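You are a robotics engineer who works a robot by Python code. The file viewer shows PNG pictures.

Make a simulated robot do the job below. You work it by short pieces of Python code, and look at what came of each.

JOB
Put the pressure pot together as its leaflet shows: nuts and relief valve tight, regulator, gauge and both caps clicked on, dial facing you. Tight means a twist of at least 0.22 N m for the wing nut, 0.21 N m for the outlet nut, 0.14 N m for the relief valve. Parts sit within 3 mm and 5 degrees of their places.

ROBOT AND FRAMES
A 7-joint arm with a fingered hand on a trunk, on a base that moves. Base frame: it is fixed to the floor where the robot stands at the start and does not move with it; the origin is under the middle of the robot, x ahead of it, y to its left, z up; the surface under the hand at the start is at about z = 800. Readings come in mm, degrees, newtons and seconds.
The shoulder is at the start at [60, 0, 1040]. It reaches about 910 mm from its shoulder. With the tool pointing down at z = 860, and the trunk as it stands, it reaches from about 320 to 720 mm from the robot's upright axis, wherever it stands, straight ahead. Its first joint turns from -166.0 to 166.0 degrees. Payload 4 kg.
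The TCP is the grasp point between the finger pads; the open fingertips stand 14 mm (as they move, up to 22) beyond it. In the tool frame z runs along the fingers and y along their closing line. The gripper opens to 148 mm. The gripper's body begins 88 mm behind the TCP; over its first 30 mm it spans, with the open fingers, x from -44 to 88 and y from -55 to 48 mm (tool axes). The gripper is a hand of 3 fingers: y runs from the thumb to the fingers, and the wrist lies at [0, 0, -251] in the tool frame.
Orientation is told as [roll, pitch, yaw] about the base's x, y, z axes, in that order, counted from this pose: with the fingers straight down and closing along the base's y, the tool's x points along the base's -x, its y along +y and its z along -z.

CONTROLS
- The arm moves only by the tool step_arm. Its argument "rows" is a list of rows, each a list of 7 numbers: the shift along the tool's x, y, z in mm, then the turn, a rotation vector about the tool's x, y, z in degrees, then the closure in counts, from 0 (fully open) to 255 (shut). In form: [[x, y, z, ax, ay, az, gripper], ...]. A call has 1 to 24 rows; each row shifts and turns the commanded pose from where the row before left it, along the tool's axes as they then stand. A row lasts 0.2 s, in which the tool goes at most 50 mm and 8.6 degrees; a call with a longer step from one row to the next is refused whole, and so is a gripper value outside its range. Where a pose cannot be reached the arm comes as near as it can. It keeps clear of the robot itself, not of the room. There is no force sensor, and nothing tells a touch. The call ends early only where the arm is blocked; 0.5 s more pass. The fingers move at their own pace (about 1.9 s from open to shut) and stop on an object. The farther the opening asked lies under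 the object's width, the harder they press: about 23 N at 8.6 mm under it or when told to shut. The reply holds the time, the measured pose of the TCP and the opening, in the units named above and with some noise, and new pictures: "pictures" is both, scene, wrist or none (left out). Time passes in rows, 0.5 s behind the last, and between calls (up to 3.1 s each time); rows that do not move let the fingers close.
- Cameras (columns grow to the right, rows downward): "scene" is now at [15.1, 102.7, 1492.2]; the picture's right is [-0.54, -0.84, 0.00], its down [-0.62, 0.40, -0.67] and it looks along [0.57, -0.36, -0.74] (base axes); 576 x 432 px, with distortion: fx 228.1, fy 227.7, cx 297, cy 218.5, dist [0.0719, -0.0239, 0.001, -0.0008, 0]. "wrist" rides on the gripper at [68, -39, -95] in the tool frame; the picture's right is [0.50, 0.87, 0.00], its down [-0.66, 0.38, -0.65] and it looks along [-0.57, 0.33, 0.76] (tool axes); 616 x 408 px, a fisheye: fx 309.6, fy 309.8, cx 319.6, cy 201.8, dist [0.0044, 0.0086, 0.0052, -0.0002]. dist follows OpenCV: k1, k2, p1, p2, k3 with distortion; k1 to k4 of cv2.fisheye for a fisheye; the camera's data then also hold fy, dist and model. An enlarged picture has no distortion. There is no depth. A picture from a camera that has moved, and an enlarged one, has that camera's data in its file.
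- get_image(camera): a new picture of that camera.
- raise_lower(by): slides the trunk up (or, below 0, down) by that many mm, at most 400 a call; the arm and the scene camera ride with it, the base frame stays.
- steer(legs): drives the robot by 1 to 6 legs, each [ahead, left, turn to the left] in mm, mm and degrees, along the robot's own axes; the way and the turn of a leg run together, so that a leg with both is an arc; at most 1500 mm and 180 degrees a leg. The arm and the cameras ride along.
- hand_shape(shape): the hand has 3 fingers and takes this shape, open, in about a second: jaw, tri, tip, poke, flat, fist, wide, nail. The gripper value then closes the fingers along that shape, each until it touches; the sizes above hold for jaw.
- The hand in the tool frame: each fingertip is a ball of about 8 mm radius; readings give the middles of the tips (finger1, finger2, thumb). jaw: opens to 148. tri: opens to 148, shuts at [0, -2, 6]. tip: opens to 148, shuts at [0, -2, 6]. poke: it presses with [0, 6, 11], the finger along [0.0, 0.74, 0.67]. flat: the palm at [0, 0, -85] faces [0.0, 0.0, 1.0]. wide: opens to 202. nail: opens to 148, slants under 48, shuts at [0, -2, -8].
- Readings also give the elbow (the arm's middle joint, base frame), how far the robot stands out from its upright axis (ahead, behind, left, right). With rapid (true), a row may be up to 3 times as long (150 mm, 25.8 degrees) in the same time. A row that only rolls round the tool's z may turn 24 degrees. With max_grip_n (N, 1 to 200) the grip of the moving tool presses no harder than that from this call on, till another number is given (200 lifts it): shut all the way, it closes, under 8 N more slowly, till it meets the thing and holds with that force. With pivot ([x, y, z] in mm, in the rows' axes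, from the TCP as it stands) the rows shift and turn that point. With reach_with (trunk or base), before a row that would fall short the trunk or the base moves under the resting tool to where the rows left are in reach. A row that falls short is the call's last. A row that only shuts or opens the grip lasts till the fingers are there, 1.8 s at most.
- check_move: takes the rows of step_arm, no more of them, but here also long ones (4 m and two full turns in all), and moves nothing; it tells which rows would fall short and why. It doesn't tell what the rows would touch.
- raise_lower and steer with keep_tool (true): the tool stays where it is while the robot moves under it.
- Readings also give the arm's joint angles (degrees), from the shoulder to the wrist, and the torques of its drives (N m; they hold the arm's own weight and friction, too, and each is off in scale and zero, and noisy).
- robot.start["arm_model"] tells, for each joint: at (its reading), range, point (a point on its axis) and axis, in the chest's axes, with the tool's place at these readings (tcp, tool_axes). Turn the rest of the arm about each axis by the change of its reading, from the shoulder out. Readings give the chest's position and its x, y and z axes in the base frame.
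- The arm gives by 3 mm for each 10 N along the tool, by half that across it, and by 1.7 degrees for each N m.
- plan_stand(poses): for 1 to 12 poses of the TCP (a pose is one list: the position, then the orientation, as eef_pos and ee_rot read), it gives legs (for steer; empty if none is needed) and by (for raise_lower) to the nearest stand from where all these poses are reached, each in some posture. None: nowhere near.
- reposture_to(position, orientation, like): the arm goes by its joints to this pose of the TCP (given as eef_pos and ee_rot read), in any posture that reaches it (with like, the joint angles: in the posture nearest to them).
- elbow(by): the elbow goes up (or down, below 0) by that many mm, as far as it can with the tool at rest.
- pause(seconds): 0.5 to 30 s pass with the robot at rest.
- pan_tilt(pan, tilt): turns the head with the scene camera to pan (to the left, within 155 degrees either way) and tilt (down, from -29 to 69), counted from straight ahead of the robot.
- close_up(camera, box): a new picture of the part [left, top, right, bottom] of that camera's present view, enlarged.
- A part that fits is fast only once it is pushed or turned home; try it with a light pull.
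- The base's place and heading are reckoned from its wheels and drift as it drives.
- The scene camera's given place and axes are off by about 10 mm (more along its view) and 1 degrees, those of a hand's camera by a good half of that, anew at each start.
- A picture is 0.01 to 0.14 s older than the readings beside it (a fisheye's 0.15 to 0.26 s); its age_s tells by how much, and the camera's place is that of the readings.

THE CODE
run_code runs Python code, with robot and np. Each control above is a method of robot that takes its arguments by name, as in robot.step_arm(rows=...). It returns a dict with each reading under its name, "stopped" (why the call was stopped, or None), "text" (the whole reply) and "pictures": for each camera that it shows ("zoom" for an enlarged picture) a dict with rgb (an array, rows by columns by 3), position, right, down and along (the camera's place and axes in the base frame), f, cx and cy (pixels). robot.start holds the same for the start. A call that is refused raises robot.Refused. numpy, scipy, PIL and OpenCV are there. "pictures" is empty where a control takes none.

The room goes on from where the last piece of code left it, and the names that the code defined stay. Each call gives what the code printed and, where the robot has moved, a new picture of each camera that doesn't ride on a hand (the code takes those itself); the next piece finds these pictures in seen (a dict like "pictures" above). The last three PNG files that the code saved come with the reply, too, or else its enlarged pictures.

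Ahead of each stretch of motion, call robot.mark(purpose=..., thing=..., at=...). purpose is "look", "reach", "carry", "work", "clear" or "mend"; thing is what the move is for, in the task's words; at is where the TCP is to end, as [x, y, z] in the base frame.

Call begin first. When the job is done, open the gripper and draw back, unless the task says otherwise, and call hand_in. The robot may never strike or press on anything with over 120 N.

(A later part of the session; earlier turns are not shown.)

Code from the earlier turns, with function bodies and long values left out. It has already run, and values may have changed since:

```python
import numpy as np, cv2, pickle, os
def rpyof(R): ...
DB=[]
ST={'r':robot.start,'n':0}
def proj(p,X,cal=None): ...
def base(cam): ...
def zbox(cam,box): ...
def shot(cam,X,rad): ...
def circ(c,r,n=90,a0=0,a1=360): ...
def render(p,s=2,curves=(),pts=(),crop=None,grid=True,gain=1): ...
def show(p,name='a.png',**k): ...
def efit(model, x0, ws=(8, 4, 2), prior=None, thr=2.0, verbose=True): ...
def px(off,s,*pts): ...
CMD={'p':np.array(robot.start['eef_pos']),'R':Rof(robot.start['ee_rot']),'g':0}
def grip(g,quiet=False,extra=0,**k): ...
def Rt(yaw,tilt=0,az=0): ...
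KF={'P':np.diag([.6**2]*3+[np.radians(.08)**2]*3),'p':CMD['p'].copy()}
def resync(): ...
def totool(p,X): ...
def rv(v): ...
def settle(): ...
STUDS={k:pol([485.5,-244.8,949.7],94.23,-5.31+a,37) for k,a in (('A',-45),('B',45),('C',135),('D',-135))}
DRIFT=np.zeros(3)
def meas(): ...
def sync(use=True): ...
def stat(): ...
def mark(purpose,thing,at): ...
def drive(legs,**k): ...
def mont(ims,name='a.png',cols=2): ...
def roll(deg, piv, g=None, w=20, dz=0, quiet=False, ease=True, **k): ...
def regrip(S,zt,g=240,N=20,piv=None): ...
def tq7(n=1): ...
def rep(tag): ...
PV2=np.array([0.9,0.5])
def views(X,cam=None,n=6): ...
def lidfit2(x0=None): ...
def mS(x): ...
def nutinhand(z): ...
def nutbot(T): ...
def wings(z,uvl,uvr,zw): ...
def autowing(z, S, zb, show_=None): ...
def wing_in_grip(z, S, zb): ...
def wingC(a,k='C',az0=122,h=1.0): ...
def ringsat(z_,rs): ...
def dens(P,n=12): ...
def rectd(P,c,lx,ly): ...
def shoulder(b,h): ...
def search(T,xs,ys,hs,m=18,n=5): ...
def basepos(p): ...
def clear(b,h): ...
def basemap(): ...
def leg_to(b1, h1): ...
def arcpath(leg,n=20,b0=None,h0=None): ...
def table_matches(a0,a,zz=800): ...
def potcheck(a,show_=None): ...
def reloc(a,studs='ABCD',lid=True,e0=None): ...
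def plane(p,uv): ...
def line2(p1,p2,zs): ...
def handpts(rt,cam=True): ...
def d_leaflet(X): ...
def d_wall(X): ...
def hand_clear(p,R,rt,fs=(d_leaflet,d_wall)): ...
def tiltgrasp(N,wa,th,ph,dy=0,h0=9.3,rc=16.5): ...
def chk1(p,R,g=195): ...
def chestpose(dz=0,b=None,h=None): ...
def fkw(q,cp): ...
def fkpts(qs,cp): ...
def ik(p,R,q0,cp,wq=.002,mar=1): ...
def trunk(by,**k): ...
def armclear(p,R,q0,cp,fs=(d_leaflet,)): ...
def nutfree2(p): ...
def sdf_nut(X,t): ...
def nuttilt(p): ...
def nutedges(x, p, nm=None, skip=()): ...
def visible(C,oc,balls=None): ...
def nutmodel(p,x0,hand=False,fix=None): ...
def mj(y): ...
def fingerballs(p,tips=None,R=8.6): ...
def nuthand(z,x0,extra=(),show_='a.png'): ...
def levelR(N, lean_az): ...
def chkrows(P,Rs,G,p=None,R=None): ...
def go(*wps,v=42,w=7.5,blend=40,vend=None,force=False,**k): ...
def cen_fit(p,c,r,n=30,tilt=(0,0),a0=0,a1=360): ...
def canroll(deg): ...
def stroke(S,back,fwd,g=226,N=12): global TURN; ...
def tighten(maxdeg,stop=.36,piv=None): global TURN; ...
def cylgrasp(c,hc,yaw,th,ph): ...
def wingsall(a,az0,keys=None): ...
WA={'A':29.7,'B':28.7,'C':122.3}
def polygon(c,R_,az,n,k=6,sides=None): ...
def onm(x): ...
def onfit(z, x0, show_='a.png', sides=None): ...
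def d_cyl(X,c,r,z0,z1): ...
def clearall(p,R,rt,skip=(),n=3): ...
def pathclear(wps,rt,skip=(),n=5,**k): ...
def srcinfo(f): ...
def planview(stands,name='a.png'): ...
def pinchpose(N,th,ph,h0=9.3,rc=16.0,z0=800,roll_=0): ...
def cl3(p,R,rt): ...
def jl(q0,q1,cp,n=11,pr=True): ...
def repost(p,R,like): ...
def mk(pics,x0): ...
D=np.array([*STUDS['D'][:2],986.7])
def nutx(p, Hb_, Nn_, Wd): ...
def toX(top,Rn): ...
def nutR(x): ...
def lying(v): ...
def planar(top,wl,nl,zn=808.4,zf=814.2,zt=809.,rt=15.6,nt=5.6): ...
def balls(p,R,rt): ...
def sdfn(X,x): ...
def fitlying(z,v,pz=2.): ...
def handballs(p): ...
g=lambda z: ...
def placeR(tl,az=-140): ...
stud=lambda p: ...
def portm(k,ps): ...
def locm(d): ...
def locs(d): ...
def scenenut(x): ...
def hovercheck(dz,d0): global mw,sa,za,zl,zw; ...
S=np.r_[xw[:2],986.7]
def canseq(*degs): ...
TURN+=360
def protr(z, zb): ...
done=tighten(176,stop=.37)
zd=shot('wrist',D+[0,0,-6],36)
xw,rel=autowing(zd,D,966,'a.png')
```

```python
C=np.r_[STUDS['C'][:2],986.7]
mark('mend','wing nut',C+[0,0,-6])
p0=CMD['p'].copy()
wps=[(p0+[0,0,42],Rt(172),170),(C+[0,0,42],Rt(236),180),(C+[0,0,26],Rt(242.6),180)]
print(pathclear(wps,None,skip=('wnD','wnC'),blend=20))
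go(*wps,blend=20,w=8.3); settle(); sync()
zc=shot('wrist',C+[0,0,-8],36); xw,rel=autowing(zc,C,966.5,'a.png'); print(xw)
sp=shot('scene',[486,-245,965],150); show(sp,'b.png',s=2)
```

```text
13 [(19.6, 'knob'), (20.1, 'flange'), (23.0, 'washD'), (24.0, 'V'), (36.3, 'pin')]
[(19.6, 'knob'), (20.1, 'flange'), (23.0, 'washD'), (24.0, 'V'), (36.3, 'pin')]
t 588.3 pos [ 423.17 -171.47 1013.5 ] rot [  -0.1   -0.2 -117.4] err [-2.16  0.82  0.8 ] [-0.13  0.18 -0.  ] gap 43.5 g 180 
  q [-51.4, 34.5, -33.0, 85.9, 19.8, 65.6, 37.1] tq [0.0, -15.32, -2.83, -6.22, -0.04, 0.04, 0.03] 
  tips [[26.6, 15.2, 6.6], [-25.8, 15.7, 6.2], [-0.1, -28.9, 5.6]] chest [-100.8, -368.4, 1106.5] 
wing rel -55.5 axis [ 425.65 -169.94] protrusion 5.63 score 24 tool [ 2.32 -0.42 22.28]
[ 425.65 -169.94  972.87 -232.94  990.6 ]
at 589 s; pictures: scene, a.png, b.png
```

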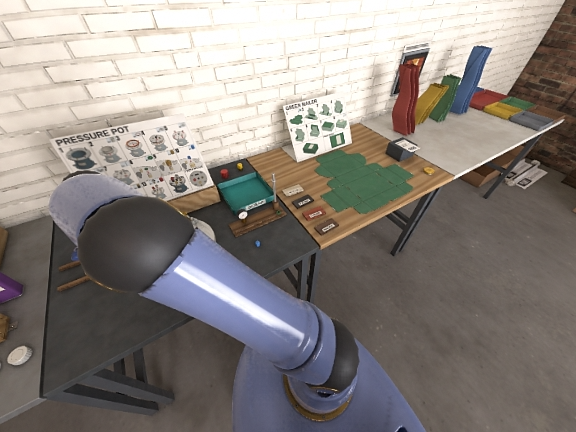

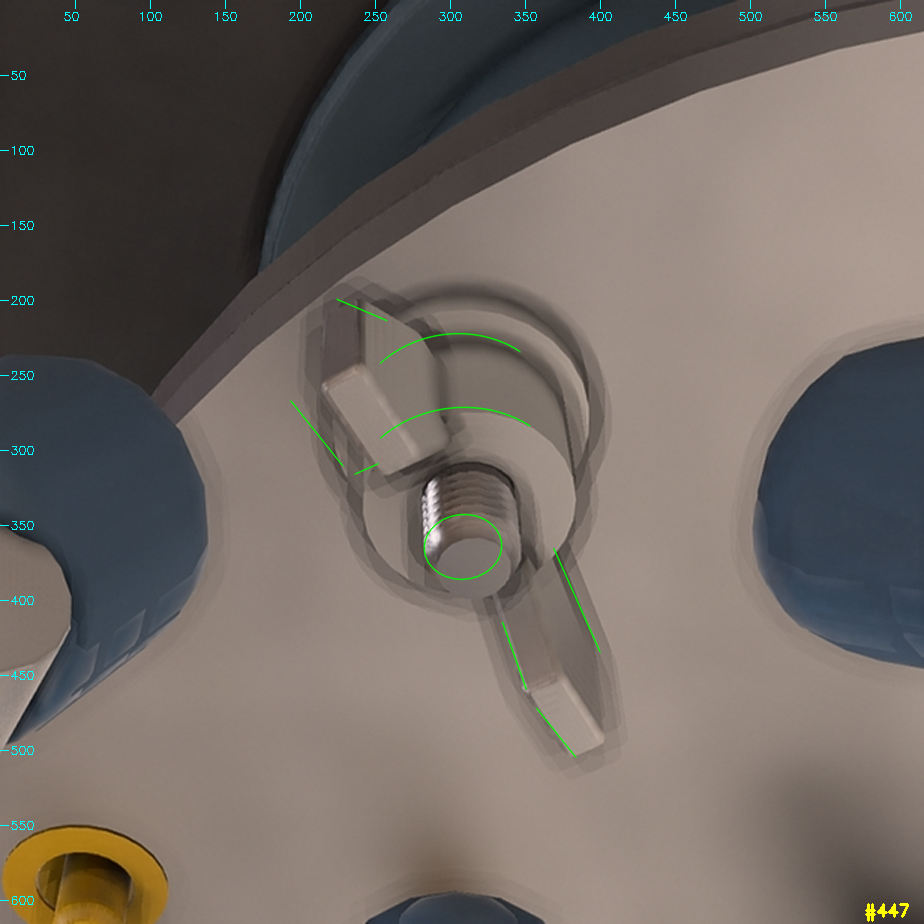

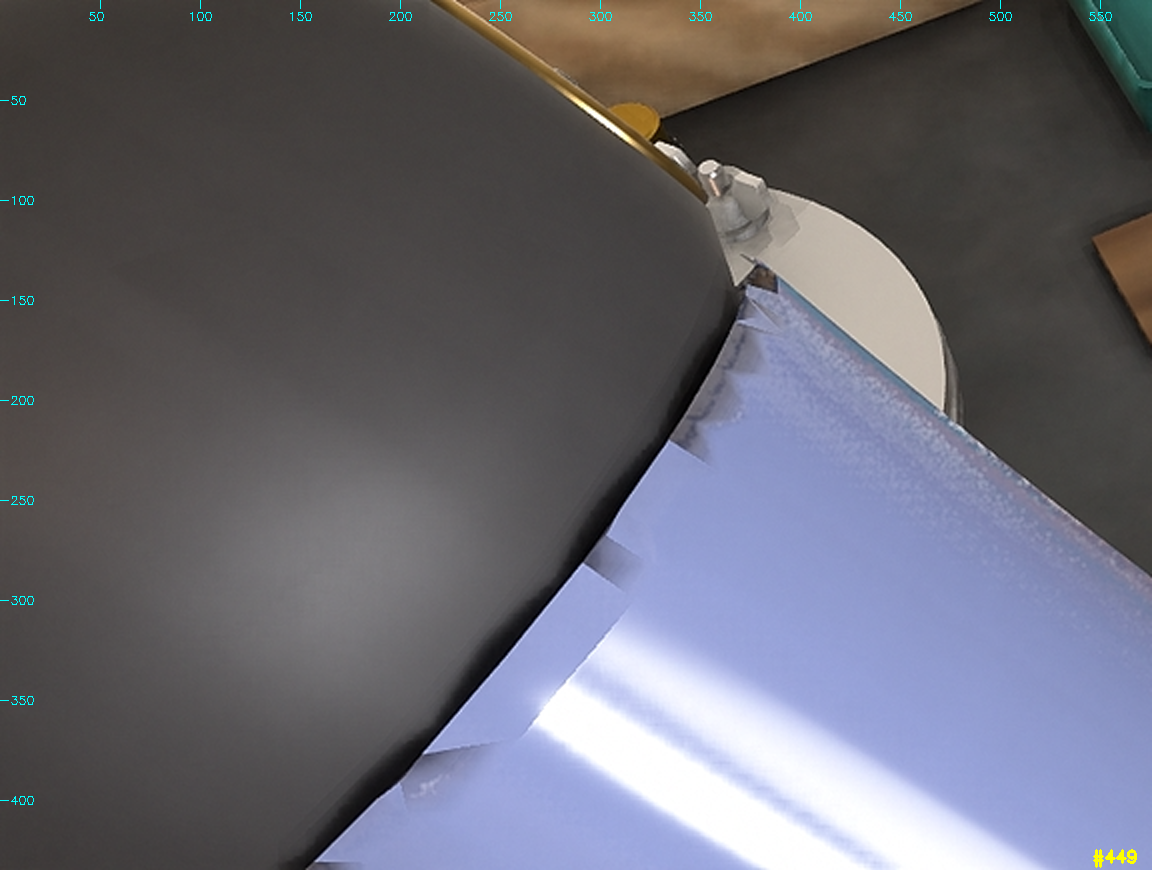

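```python
def escore(z,curves,sig=1.5,cap=6):
    key='grad%.1f'%sig
    if key not in z:
        g=cv2.GaussianBlur(z['rgb'].astype(np.float32).mean(2),(0,0),sig); z[key]=(cv2.Sobel(g,cv2.CV_32F,1,0)/8,cv2.Sobel(g,cv2.CV_32F,0,1)/8)
    gx,gy=z[key]; s=0
    for c in curves:
        uv=proj(z,c); t=np.gradient(uv,axis=0); t/=np.maximum(np.linalg.norm(t,axis=1),1e-9)[:,None]; U=uv.astype(np.float32)[None]
        a=cv2.remap(gx,U[...,0],U[...,1],cv2.INTER_LINEAR)[0]; b=cv2.remap(gy,U[...,0],U[...,1],cv2.INTER_LINEAR)[0]
        s+=np.sum(np.sqrt(np.minimum(np.abs(a*t[:,1]-b*t[:,0]),cap)))
    return s
def nutfind(z,S,zb,az0,daz=12,png='a.png',gripped=False,rng=3):
    best=None
    for az in np.arange(az0-daz,az0+daz+.1,3.):
        x0=np.r_[S[:2],zb+12.1,0,0,az]; cs=[k[1] for k in nutmodel(z,x0,fingerballs(z))(x0)]+[circ([S[0],S[1],S[2]],2.95,30)]
        for dx in np.arange(-rng,rng+.1,.5):
            for dy in np.arange(-rng,rng+.1,.5):
                s=escore(z,[c+[dx,dy,0] for c in cs],2.)
                if best is None or s>best[0]: best=(s,x0+[dx,dy,0,0,0,0])
    x=best[1]; m0=nutmodel(z,x,fingerballs(z)); m=lambda y:m0(np.r_[y[:3],0,0,y[3]])+[(z,circ([y[0],y[1],y[4]],2.95,30),0)]
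    y=efit(m,np.r_[x[:3],x[5],S[2]],ws=(4,2.5,2),thr=1.,prior=lambda y:[(y[4]-S[2])/.5])
    print('axis',y[:2],'az %.1f'%(y[3]%180),'protrusion %.2f'%(y[4]-y[2]),'top z %.1f'%y[4],'tool',totool(z,[y[0],y[1],y[4]]))
    if png: show(z,png,s=1.4,curves=[k[1] for k in m(y)])
    return y
yD=nutfind(zd,D,966,42,png='b.png')
yC=nutfind(zc,C,966.3,122.6)
```

```text
fit [ 412.42 -307.15  977.73   43.35  986.98] n 178 of 216 med 0.32 px in 0.70
axis [ 412.42 -307.15] az 43.3 protrusion 9.25 top z 987.0 tool [ 0.22  1.75 -5.98]
fit [ 427.07 -174.43  977.61  123.33  986.91] n 169 of 218 med 0.36 px in 0.66
axis [ 427.07 -174.43] az 123.3 protrusion 9.30 top z 986.9 tool [-1.02  2.91 25.98]
at 589 s; pictures: b.png, a.png
```

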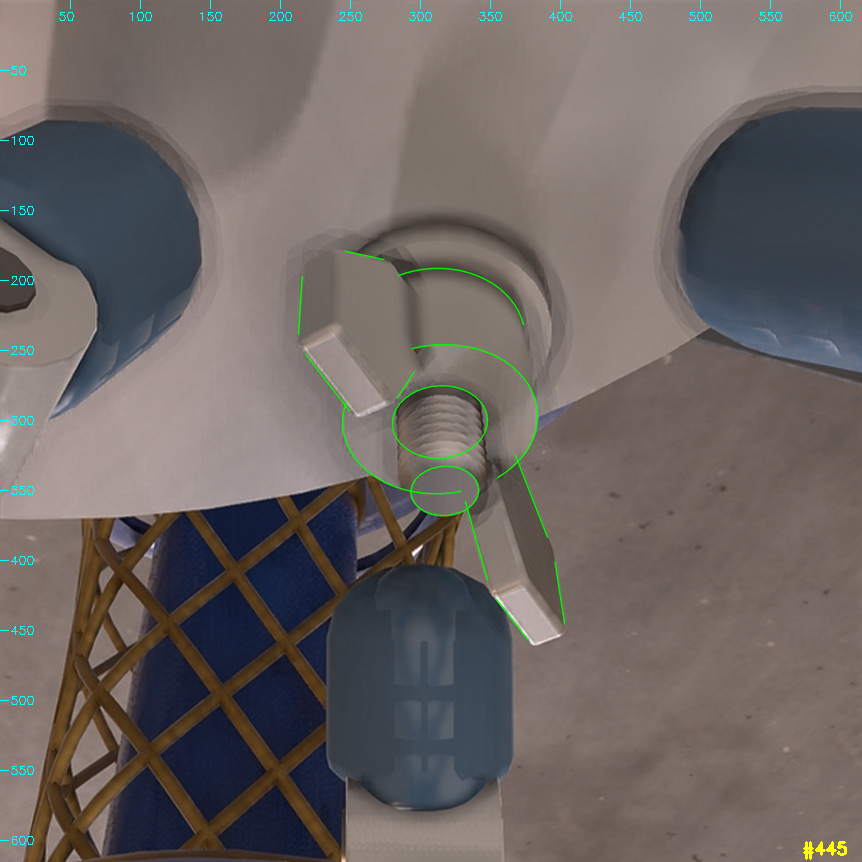

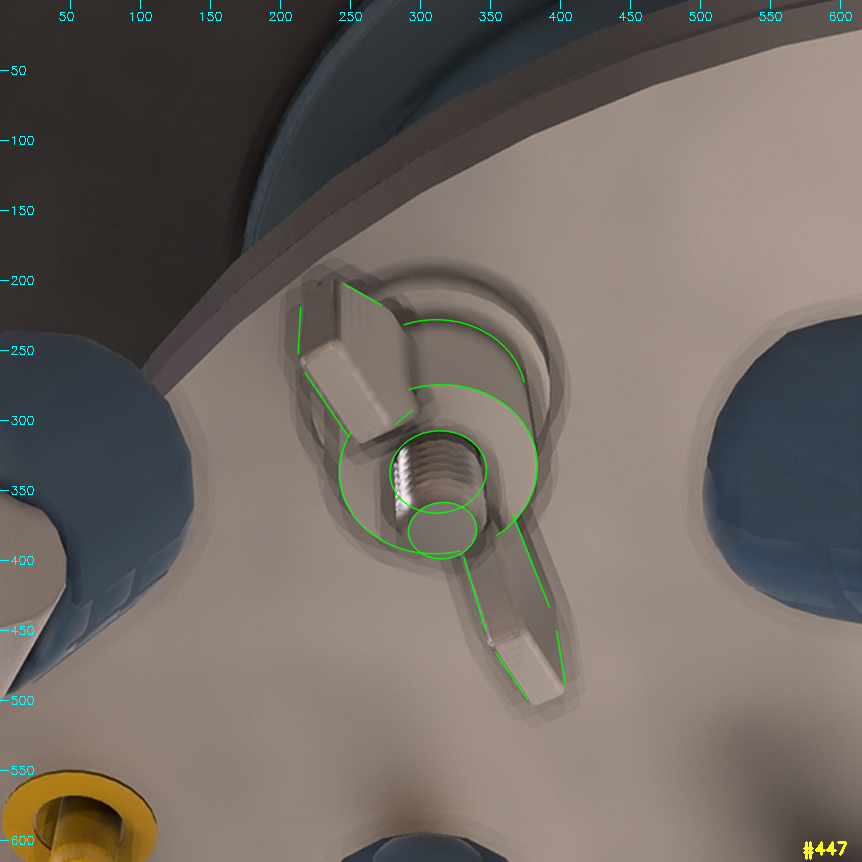

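```python
WA['D']=43.3
def gripnut(y,N=16,g=236):
    S=np.r_[y[:2],y[4]]; yaw=rpyof(CMD['R'])[2]; d=(y[3]-60-yaw+90)%180-90; R=rv([0,0,d])@CMD['R']
    p=np.r_[S[:2],0]-R@np.r_[PV2,0]; p[2]=y[2]-12.1+15.2
    go((p+[0,0,8],R,190),(p,R,195),v=14,vend=4,blend=4,quiet=True); grip(g,quiet=True,max_grip_n=N); rep('gripped')
def tighten2(maxdeg,stop,st=10):
    done=0
    while done<maxdeg-1 and tq7()<stop:
        s=20 if (tq7()<.1 and done>0) else st
        roll(s,PV2,w=20,quiet=True); done+=s; r=ST['r']; print(done,'tq7',tq7(),'err',np.round(meas()[0]-CMD['p'],1),'tq',r['joint torques'][4:6],r['fingertips'])
    return done
gripnut(yC); n=tighten2(130,.40)
zc2=shot('wrist',C+[0,0,-8],30); show(zc2,'a.png',s=1.3)
```

```text
gripped tq7 -0.01 q7 35.3 lag 0.34 gap 17.8 [[13.3, 7.9, 4.7], [-12.7, 6.7, 4.0], [0.3, -16.0, 5.6]]
10 tq7 0.09 err [-1.6 -1.5 -1. ] tq [0.61, -0.61] [[14.0, 7.1, 5.3], [-9.8, 7.4, 3.6], [0.3, -15.4, 4.7]]
30 tq7 0.37 err [-4.3 -3.7  0.8] tq [1.83, -3.25] [[17.9, 3.7, 6.0], [-7.2, 5.1, 2.0], [0.3, -14.0, 5.8]]
40 tq7 0.51 err [-5.2 -1.2  0.3] tq [1.83, -3.71] [[18.3, 4.3, 5.4], [-7.2, 5.1, 2.0], [-0.7, -12.2, 3.6]]
at 593 s; pictures: scene, a.png
```

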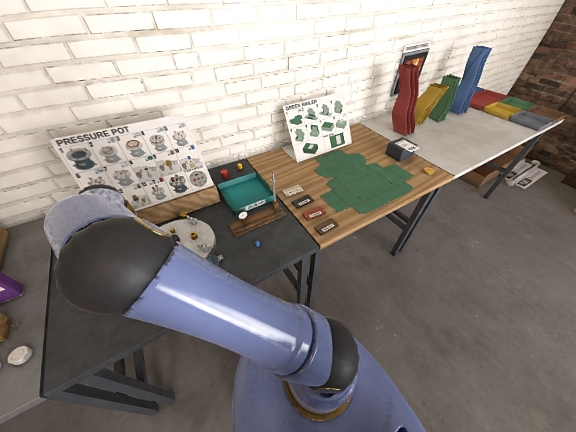

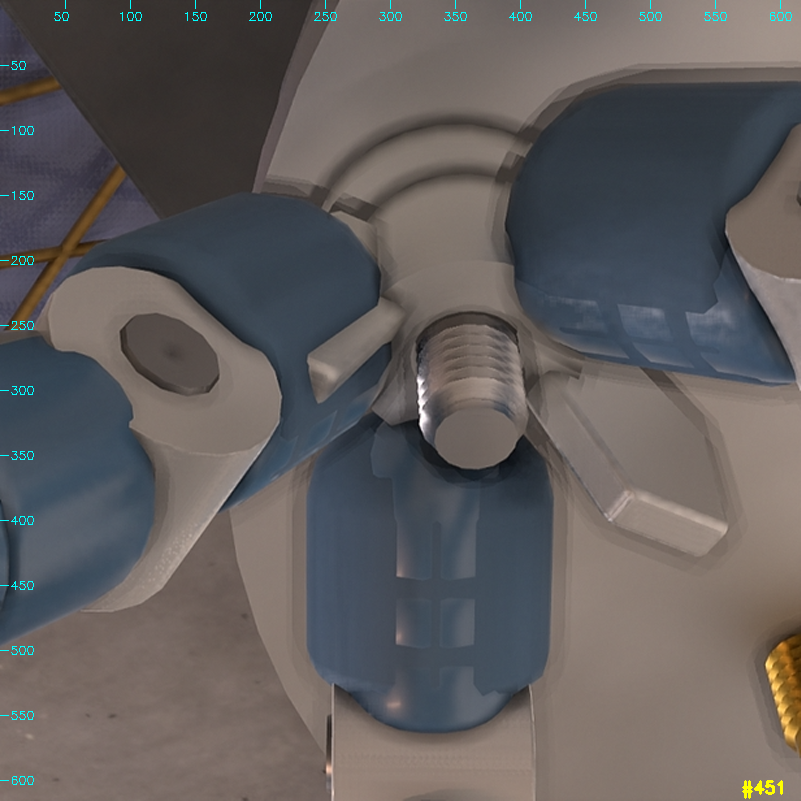

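```python
roll(-30,PV2,w=16,g=[228,205,180]); settle()
zc=shot('wrist',C+[0,0,-8],36); yC2=nutfind(zc,np.r_[yC[:2],986.9],965.5,113,daz=18)
```

```text
t 594.4 pos [ 425.89 -174.55  980.7 ] rot [  -0.1    0.2 -126.8] err [-0.24  0.31 -0.01] [ 0.21 -0.04 -0.14] gap 29.3 g 180 
  q [-51.7, 37.1, -33.8, 88.5, 22.6, 61.3, 43.9] tq [0.2, -14.88, -2.55, -6.31, 0.06, 0.04, 0.02] 
  tips [[22.5, 7.0, 4.6], [-13.0, 7.0, 2.8], [-0.6, -17.3, 4.1]] chest [-99.9, -368.2, 1107.6] 
fit [ 426.39 -174.05  978.55  119.37  987.76] n 165 of 216 med 0.26 px in 0.77
axis [ 426.39 -174.05] az 119.4 protrusion 9.21 top z 987.8 tool [ 0.8  -0.28 -7.05]
at 595 s; pictures: scene, a.png
```

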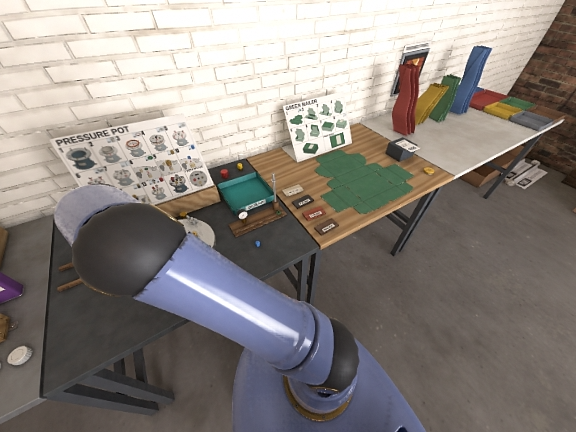

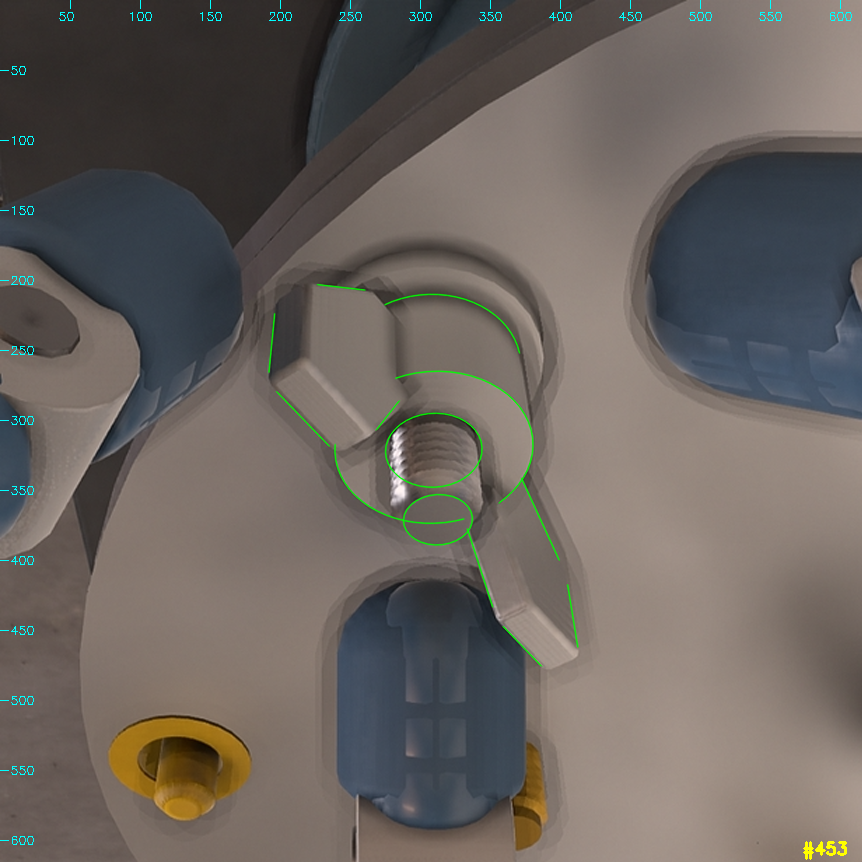

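```python
WA['C']=119.4
mark('work','wing nut',D+[0,0,-6])
p0=CMD['p'].copy()
wps=[(p0+[0,0,42],Rt(224),180),(D+[0,-1.5,42],Rt(170),180),(D+[0,-1.5,24],Rt(163.3),180)]
go(*wps,blend=20,w=8.3); settle(); sync()
zd=shot('wrist',D+[0,0,-8],36); yD=nutfind(zd,D+[0,-1.5,0],965.5,43.3,daz=6,png='b.png')
gripnut(yD); n=tighten2(70,.44)
roll(-30,PV2,w=16,g=[228,205,180]); settle()
zd=shot('wrist',D+[0,0,-8],36); yD2=nutfind(zd,np.r_[yD[:2],986.9],965.5,25,daz=24)
```

```text
t 597.5 pos [ 412.8  -306.55 1010.2 ] rot [  0.    0.2 163.2] err [-0.19 -0.07 -0.5 ] [-0.06 -0.19 -0.1 ] gap 41.9 g 180 
  q [-53.5, 32.7, -53.6, 99.2, 29.2, 62.9, 92.3] tq [0.6, -11.95, -3.66, -5.47, 0.01, -0.05, -0.06] 
  tips [[26.6, 14.7, 6.0], [-24.3, 14.3, 6.1], [0.0, -28.9, 5.7]] chest [-100.2, -368.2, 1107.9] 
fit [ 413.19 -306.58  978.34   43.45  987.58] n 172 of 218 med 0.31 px in 0.77
axis [ 413.19 -306.58] az 43.4 protrusion 9.24 top z 987.6 tool [ 0.24  0.02 23.01]
gripped tq7 -0.03 q7 90.7 lag 0.15 gap 15.1 [[13.1, 7.6, 6.0], [-12.8, 6.9, 5.8], [0.5, -14.5, 5.3]]
10 tq7 0.08 err [-2.1  1.  -0.5] tq [-0.07, -1.03] [[16.2, 6.6, 4.9], [-10.2, 6.7, 3.9], [-0.3, -13.2, 4.8]]
30 tq7 0.32 err [-4.6  3.8 -1.9] tq [-0.91, -2.76] [[18.6, 5.2, 5.2], [-6.7, 5.7, 1.9], [0.5, -13.0, 4.0]]
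40 tq7 0.42 err [-3.6  4.7 -1.2] tq [-0.98, -3.28] [[18.6, 3.1, 5.4], [-6.3, 5.7, 2.2], [0.3, -11.2, 3.1]]
50 tq7 0.39 err [-2.6  4.3 -1.1] tq [-1.64, -2.92] [[18.6, 3.1, 5.4], [-6.1, 5.3, 1.5], [0.1, -10.7, 3.6]]
60 tq7 0.42 err [-2.4  5.6 -1.9] tq [-1.86, -2.36] [[18.6, 3.1, 5.4], [-6.1, 5.3, 1.5], [0.1, -10.7, 3.6]]
70 tq7 0.47 err [-1.3  5.3 -0.4] tq [-2.07, -1.98] [[18.6, 3.1, 5.4], [-6.1, 5.3, 1.5], [0.1, -10.7, 3.6]]
t 605.2 pos [ 411.78 -304.25  980.9 ] rot [  0.1   0.1 123. ] err [-1.32  1.3  -0.54] [-0.13  0.07 -0.45] gap 29.2 g 180 
  q [-57.4, 40.0, -60.7, 100.8, 38.7, 63.3, 125.5] tq [0.92, -13.22, -5.23, -5.04, -0.22, -0.26, -0.02] 
  tips [[23.6, 7.2, 4.9], [-14.1, 7.7, 3.8], [0.2, -17.0, 4.2]] chest [-101.9, -368.9, 1106.8] 
fit [ 412.52 -306.15  978.19   11.41  987.45] n 180 of 217 med 0.29 px in 0.78
axis [ 412.52 -306.15] az 11.4 protrusion 9.26 top z 987.4 tool [ 0.17  0.81 -6.  ]
at 606 s; pictures: scene, b.png, a.png
```

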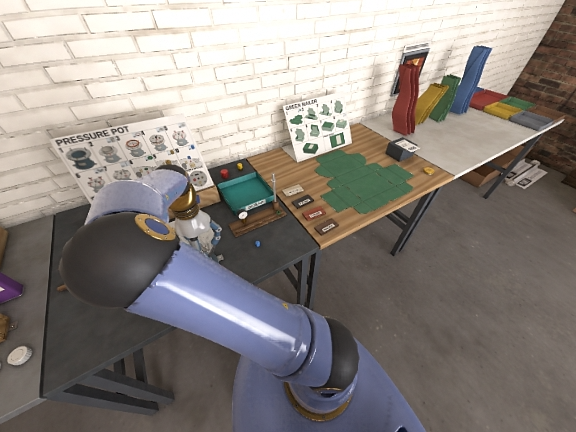

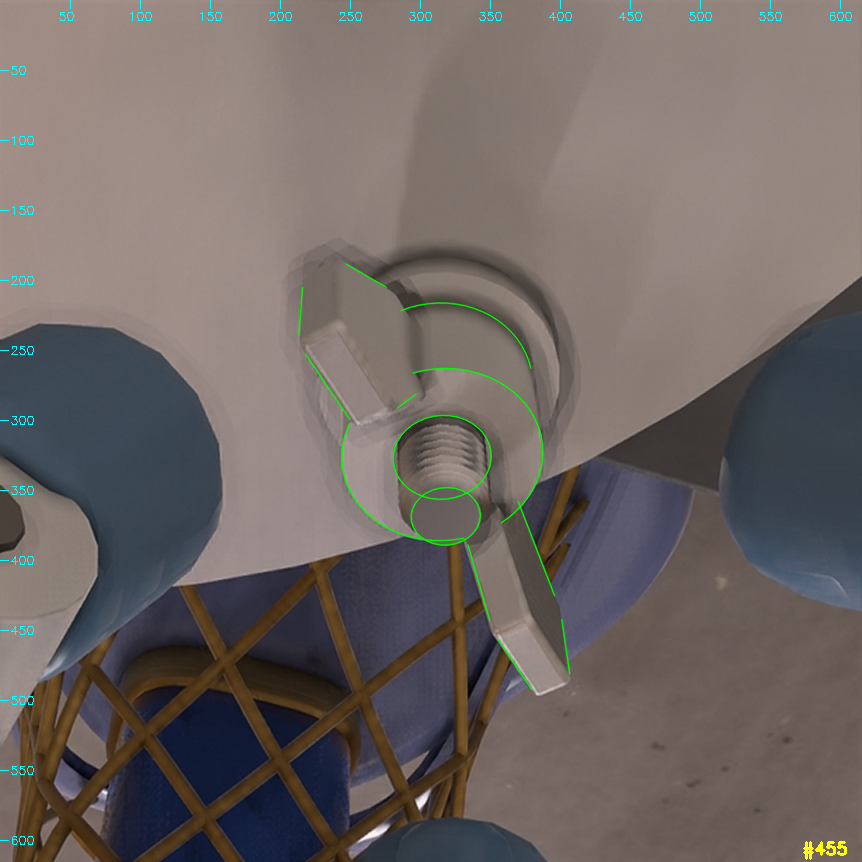

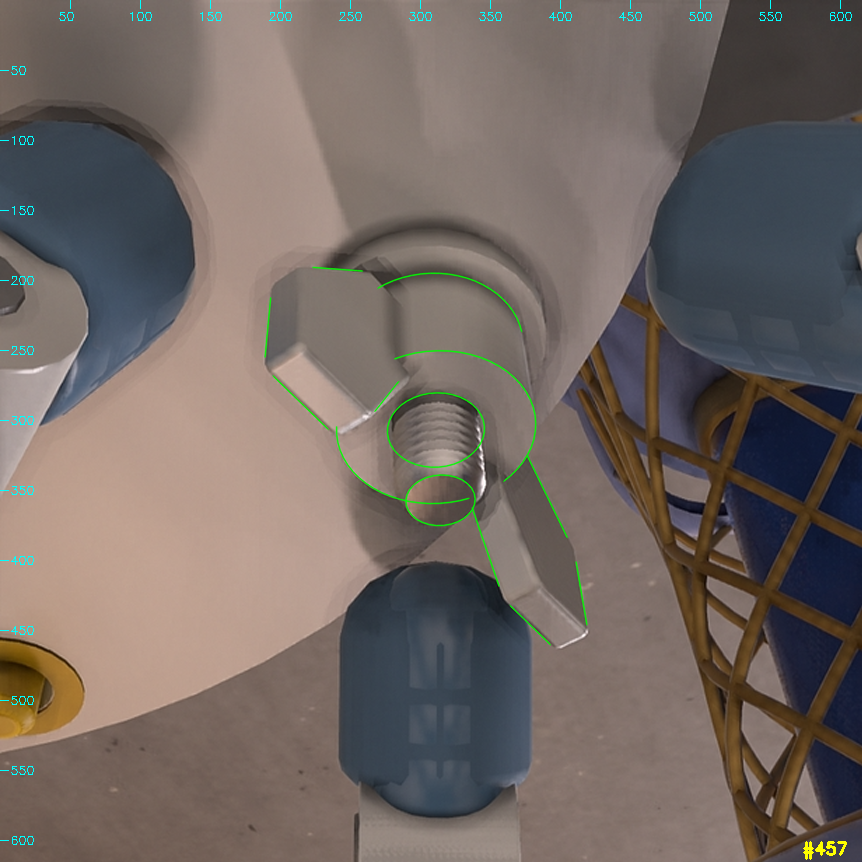

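```python
WA['D']=11.4
A_=np.r_[STUDS['A'][:2],986.7]
mark('work','wing nut',A_+[0,0,-6])
p0=CMD['p'].copy()
wps=[(p0+[0,0,38],Rt(128),180),(A_+[0,-1.5,38],Rt(147),180),(A_+[0,-1.5,24],Rt(149.5),180)]
print(pathclear(wps,None,skip=('wnD','wnA'),blend=20))
go(*wps,blend=20,w=8.3); settle(); sync()
za_=shot('wrist',A_+[0,0,-8],36); yA=nutfind(za_,A_+[0,-1.5,0],965.5,29.5,daz=9,png='b.png')
gripnut(yA); n=tighten2(110,.36)
roll(-27,PV2,w=16,g=[228,205,180]); settle()
za_=shot('wrist',A_+[0,0,-8],36); yA2=nutfind(za_,np.r_[yA[:2],986.9],965.5,29.5-max(0,n-36),daz=15)
```

```text
7 [(22.6, 'flange'), (23.6, 'washD'), (24.8, 'knob'), (25.8, 'O'), (40.1, 'G')]
[(22.6, 'flange'), (23.6, 'washD'), (24.8, 'knob'), (25.8, 'O'), (40.1, 'G')]
t 607.6 pos [ 545.09 -319.43 1010.4 ] rot [  0.3  -0.3 149.3] err [-0.59 -0.62 -0.3 ] [-0.11  0.41 -0.2 ] gap 42.5 g 180 
  q [-32.6, 54.1, -48.3, 59.0, 37.7, 81.2, 107.9] tq [-0.44, -19.13, -3.99, -5.45, 0.06, -0.02, -0.04] 
  tips [[24.8, 14.6, 5.4], [-26.1, 14.7, 6.7], [0.4, -29.5, 6.0]] chest [-101.7, -369.0, 1106.8] 
fit [ 545.41 -319.31  978.43   29.89  987.56] n 188 of 218 med 0.28 px in 0.67
axis [ 545.41 -319.31] az 29.9 protrusion 9.12 top z 987.6 tool [ 0.08  0.46 23.1 ]
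gripped tq7 0.0 q7 106.5 lag -0.01 gap 18.5 [[12.6, 7.9, 4.6], [-11.3, 6.2, 4.3], [0.5, -15.5, 4.0]]
10 tq7 0.17 err [-1.9  0.8 -0.8] tq [-0.14, -1.63] [[13.8, 7.0, 5.5], [-9.8, 7.2, 4.8], [0.6, -13.4, 4.2]]
20 tq7 0.25 err [-2.7  2.9  0.7] tq [-0.81, -2.6] [[16.0, 6.4, 4.6], [-7.9, 8.6, 3.3], [0.6, -13.4, 4.2]]
30 tq7 0.31 err [-3.   6.1  0.5] tq [-1.86, -3.21] [[17.9, 4.5, 6.0], [-6.5, 4.3, 2.0], [0.2, -11.8, 4.2]]
40 tq7 0.56 err [-2.4  6.4  0.3] tq [-2.55, -3.04] [[19.9, 3.2, 6.2], [-4.3, 4.8, 0.1], [0.3, -12.8, 2.8]]
t 615.3 pos [ 545.18 -317.03  983.5 ] rot [  0.1  -0.2 136.8] err [0.08 1.3  1.97] [ 0.07  0.18 -0.09] gap 29.7 g 180 
  q [-34.9, 56.7, -51.4, 62.4, 42.0, 78.2, 117.8] tq [1.76, -17.96, -5.32, -5.01, -0.35, -0.7, -0.01] 
  tips [[24.7, 6.3, 5.3], [-13.4, 7.2, 3.2], [-0.5, -18.1, 3.7]] chest [-100.1, -369.1, 1108.4] 
fit [ 544.65 -318.46  977.48   29.69  986.65] n 184 of 219 med 0.23 px in 0.73
axis [ 544.65 -318.46] az 29.7 protrusion 9.17 top z 986.6 tool [-0.23  0.4  -5.11]
at 616 s; pictures: scene, b.png, a.png
```

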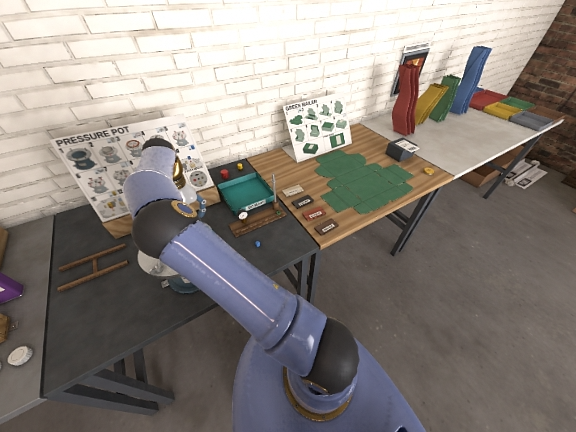

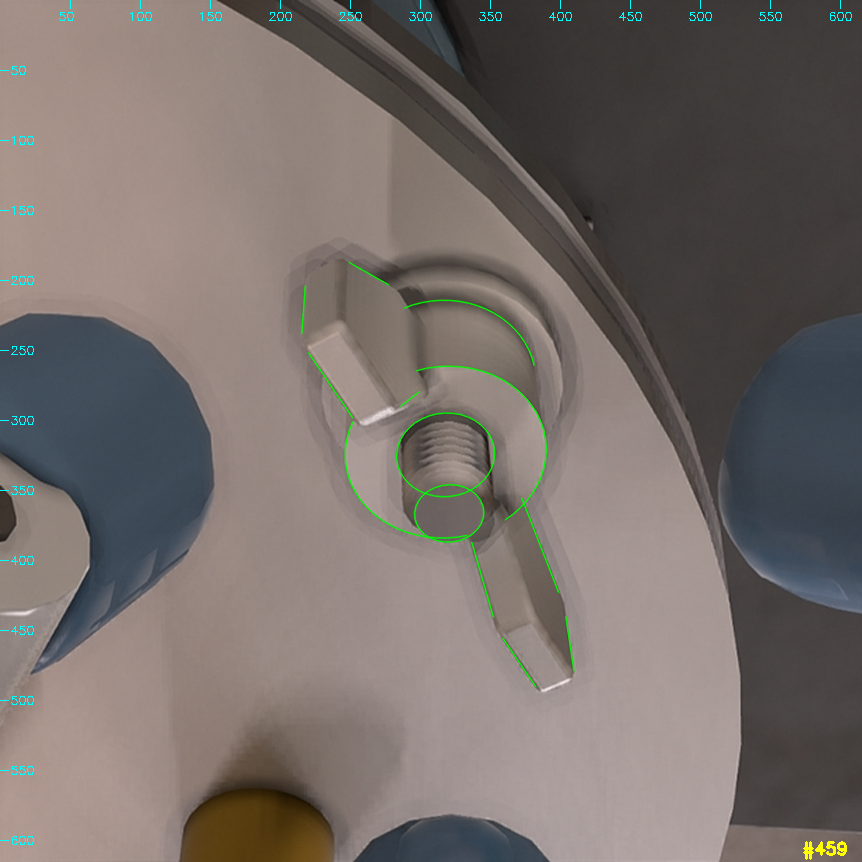

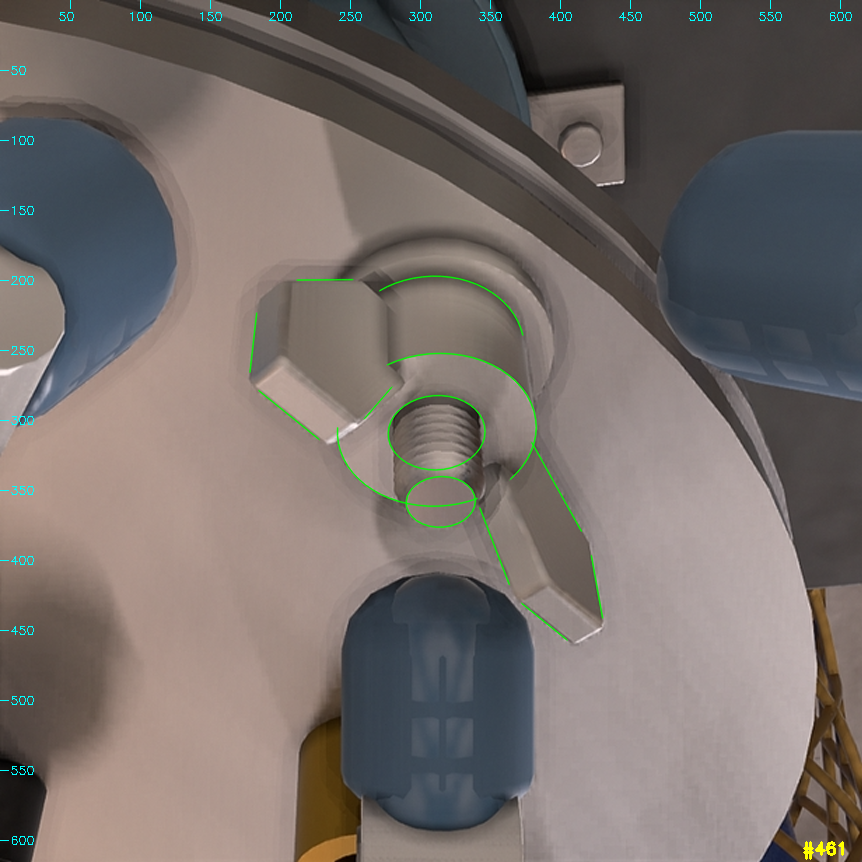

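```python
T1=shot('scene',[573,-663,930],115); T1b=shot('scene',[572,-662,990],40); RG1=shot('scene',[532,-655,817],40)
print(views(np.array([850,-270,990.]),cam='scene',n=12))
mont([render(T1,s=1.5),render(T1b,s=1.5)],'a.png')
ls=[p for p in DB[:40] if p['cam']=='scene' and p.get('model')!='radial']; print([(p['id'],round(p['f'])) for p in ls])
```

```text
[(np.float64(1.96), 40, 'scene'), (np.float64(1.89), 26, 'scene'), (np.float64(1.72), 39, 'scene'), (np.float64(0.96), 8, 'scene'), (np.float64(0.25), 367, 'scene'), (np.float64(0.25), 366, 'scene'), (np.float64(0.25), 358, 'scene'), (np.float64(0.25), 354, 'scene'), (np.float64(0.25), 339, 'scene'), (np.float64(0.25), 335, 'scene'), (np.float64(0.25), 331, 'scene'), (np.float64(0.24), 391, 'scene')]
[(2, 1502), (4, 1398), (6, 1849), (8, 1017), (9, 445), (12, 1989), (14, 1817), (15, 2138), (16, 1806), (19, 1665), (21, 1447), (26, 1809), (29, 1505), (31, 1348), (32, 1719), (34, 1852), (39, 1648)]
at 616 s; pictures: a.png
```

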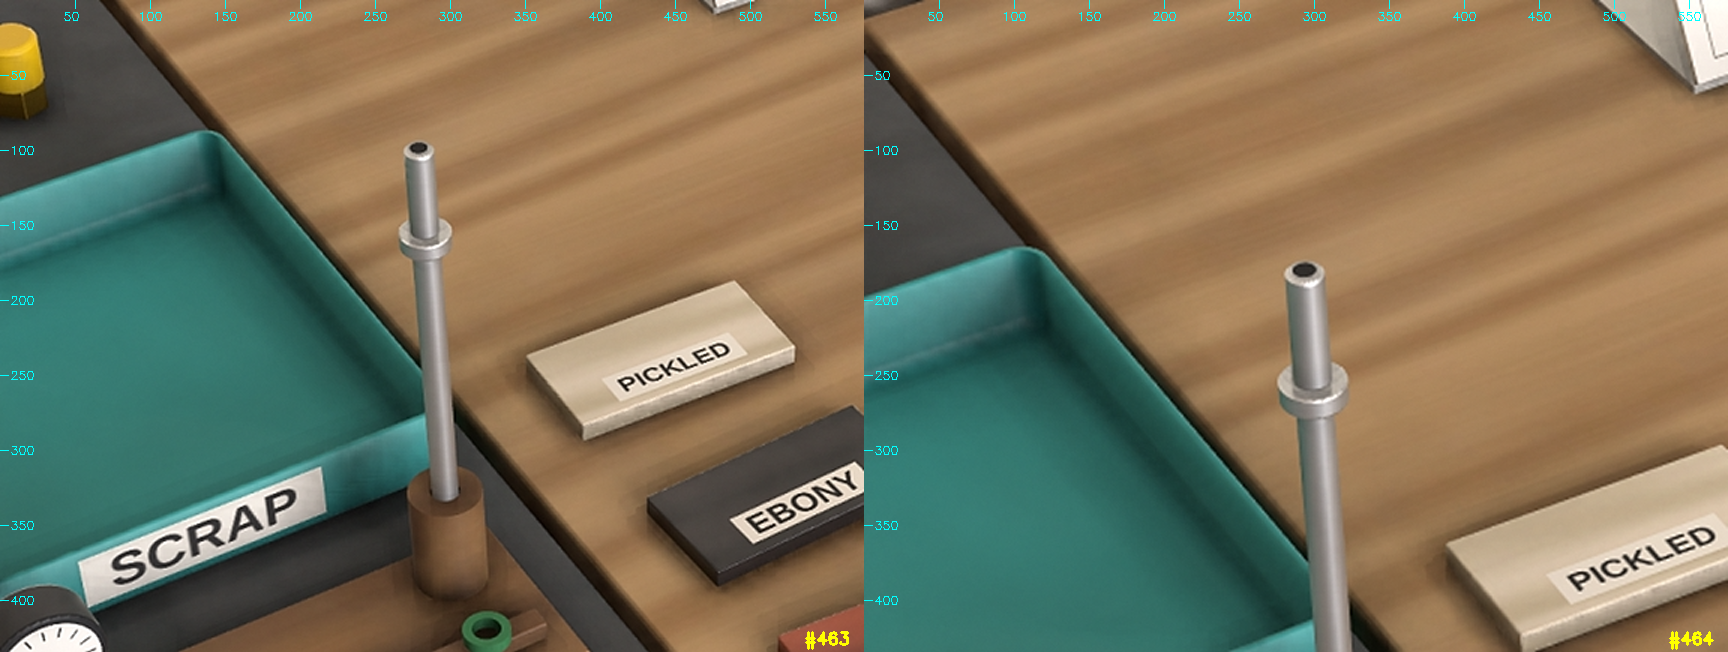

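```python
mark('reach','dip tube',[571,-661,1003])
p0=CMD['p'].copy()
wps=[(p0+[0,-5,45],Rt(140),180),([520,-490,1075],Rt(200),195)]
print(pathclear(wps,None,skip=('wnA',),blend=30)); go(*wps,blend=30,w=8.3)
F3=(np.array([78.,-385.]),-5.); l6=leg_to(*F3); print(l6,clear(*F3))
r=drive([[float(v) for v in l6]],keep_tool=True)
resync(); CMD['p'],CMD['R']=meas(); KF['p']=CMD['p'].copy()
zp=shot('scene',[486,-245,965],150); reloc(zp,studs='ABCD',lid=False); print(DRIFT,basemap()); print(wingsall(zp,WA))
a=base('scene'); show(a,'a.png',s=2.5)
```

```text
11 [(23.8, 'O'), (26.0, 'flange'), (42.5, 'G'), (45.9, 'knob'), (49.0, 'body')]
[(23.8, 'O'), (26.0, 'flange'), (42.5, 'G'), (45.9, 'knob'), (49.0, 'body')]
t 618.6 pos [ 520.17 -489.71 1075.2 ] rot [   0.    -0.2 -159.8] err [0.17 0.29 0.2 ] [-0.07  0.19  0.2 ] gap 34.9 g 195 
  q [-14.0, 46.3, -43.0, 57.7, 29.5, 85.6, 43.4] tq [0.91, -17.59, -3.19, -6.02, 0.0, -0.04, 0.03] 
  tips [[22.2, 12.5, 5.9], [-22.1, 13.5, 6.0], [0.5, -25.8, 5.8]] chest [-100.7, -369.4, 1106.5] 
[179.46302370860388, 3.2488128819946436, 0.06068999868320102] (np.float64(80.66726726507855), np.float64(306.6975616272605), np.float64(71.05141749792696), np.float64(348.8504036987863))
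base (map) [  77.32 -383.67    0.  ] -5.106863346943732 None
t 622.9 pos [ 520.37 -489.71 1074.8 ] rot [  -0.1    0.  -160. ] err [ 0.37  0.29 -0.2 ] [ 0.09  0.03 -0.  ] gap 34.9 g 195 
  q [-34.9, 13.2, -51.1, 106.9, 11.3, 65.3, 44.7] tq [0.31, -7.7, -1.5, -6.67, 0.02, 0.1, -0.04] 
  tips [[22.2, 12.5, 5.9], [-22.1, 13.5, 6.0], [0.5, -25.8, 5.8]] chest [77.6, -381.8, 1106.2] 
fit [-1.07  2.33  0.56] n 120 of 120 med 0.07 px in 0.94
[-1.07  2.33  0.56] (array([  77.89, -383.48]), np.float64(-4.939888699012337))
{'A': 29.5, 'B': 29.6, 'C': 120.6, 'D': 12.4}
at 623 s; pictures: scene, a.png
```

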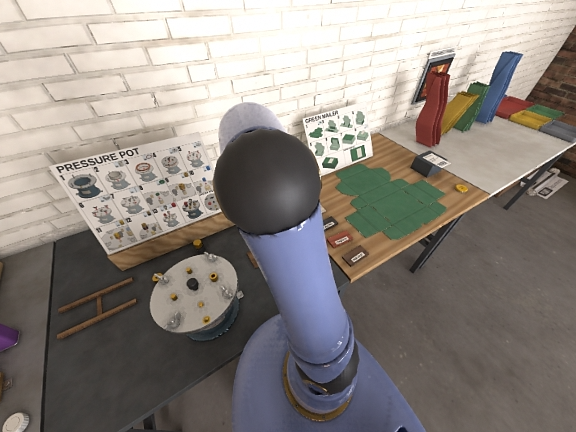

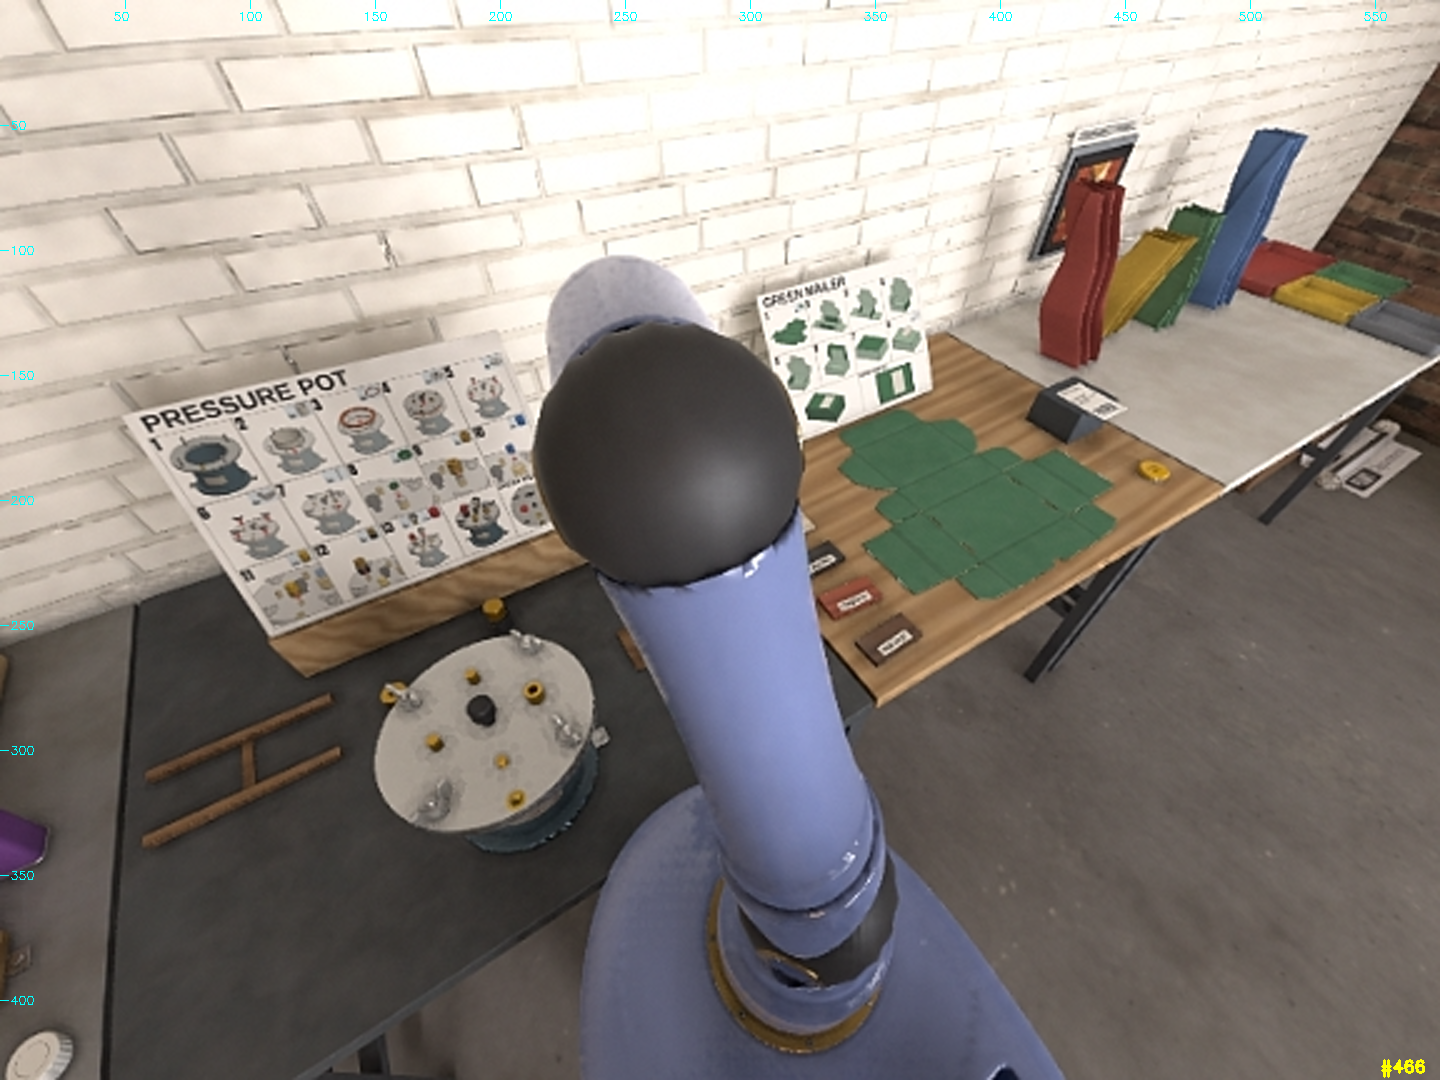

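```python
zs=[zbox('scene',b) for b in ([108,182,172,230],[150,168,214,216],[92,208,156,256],[148,192,212,240])]
mont([render(z_,s=1.6,grid=False) for z_ in zs],'a.png')
```

```text
at 623 s; pictures: a.png
```

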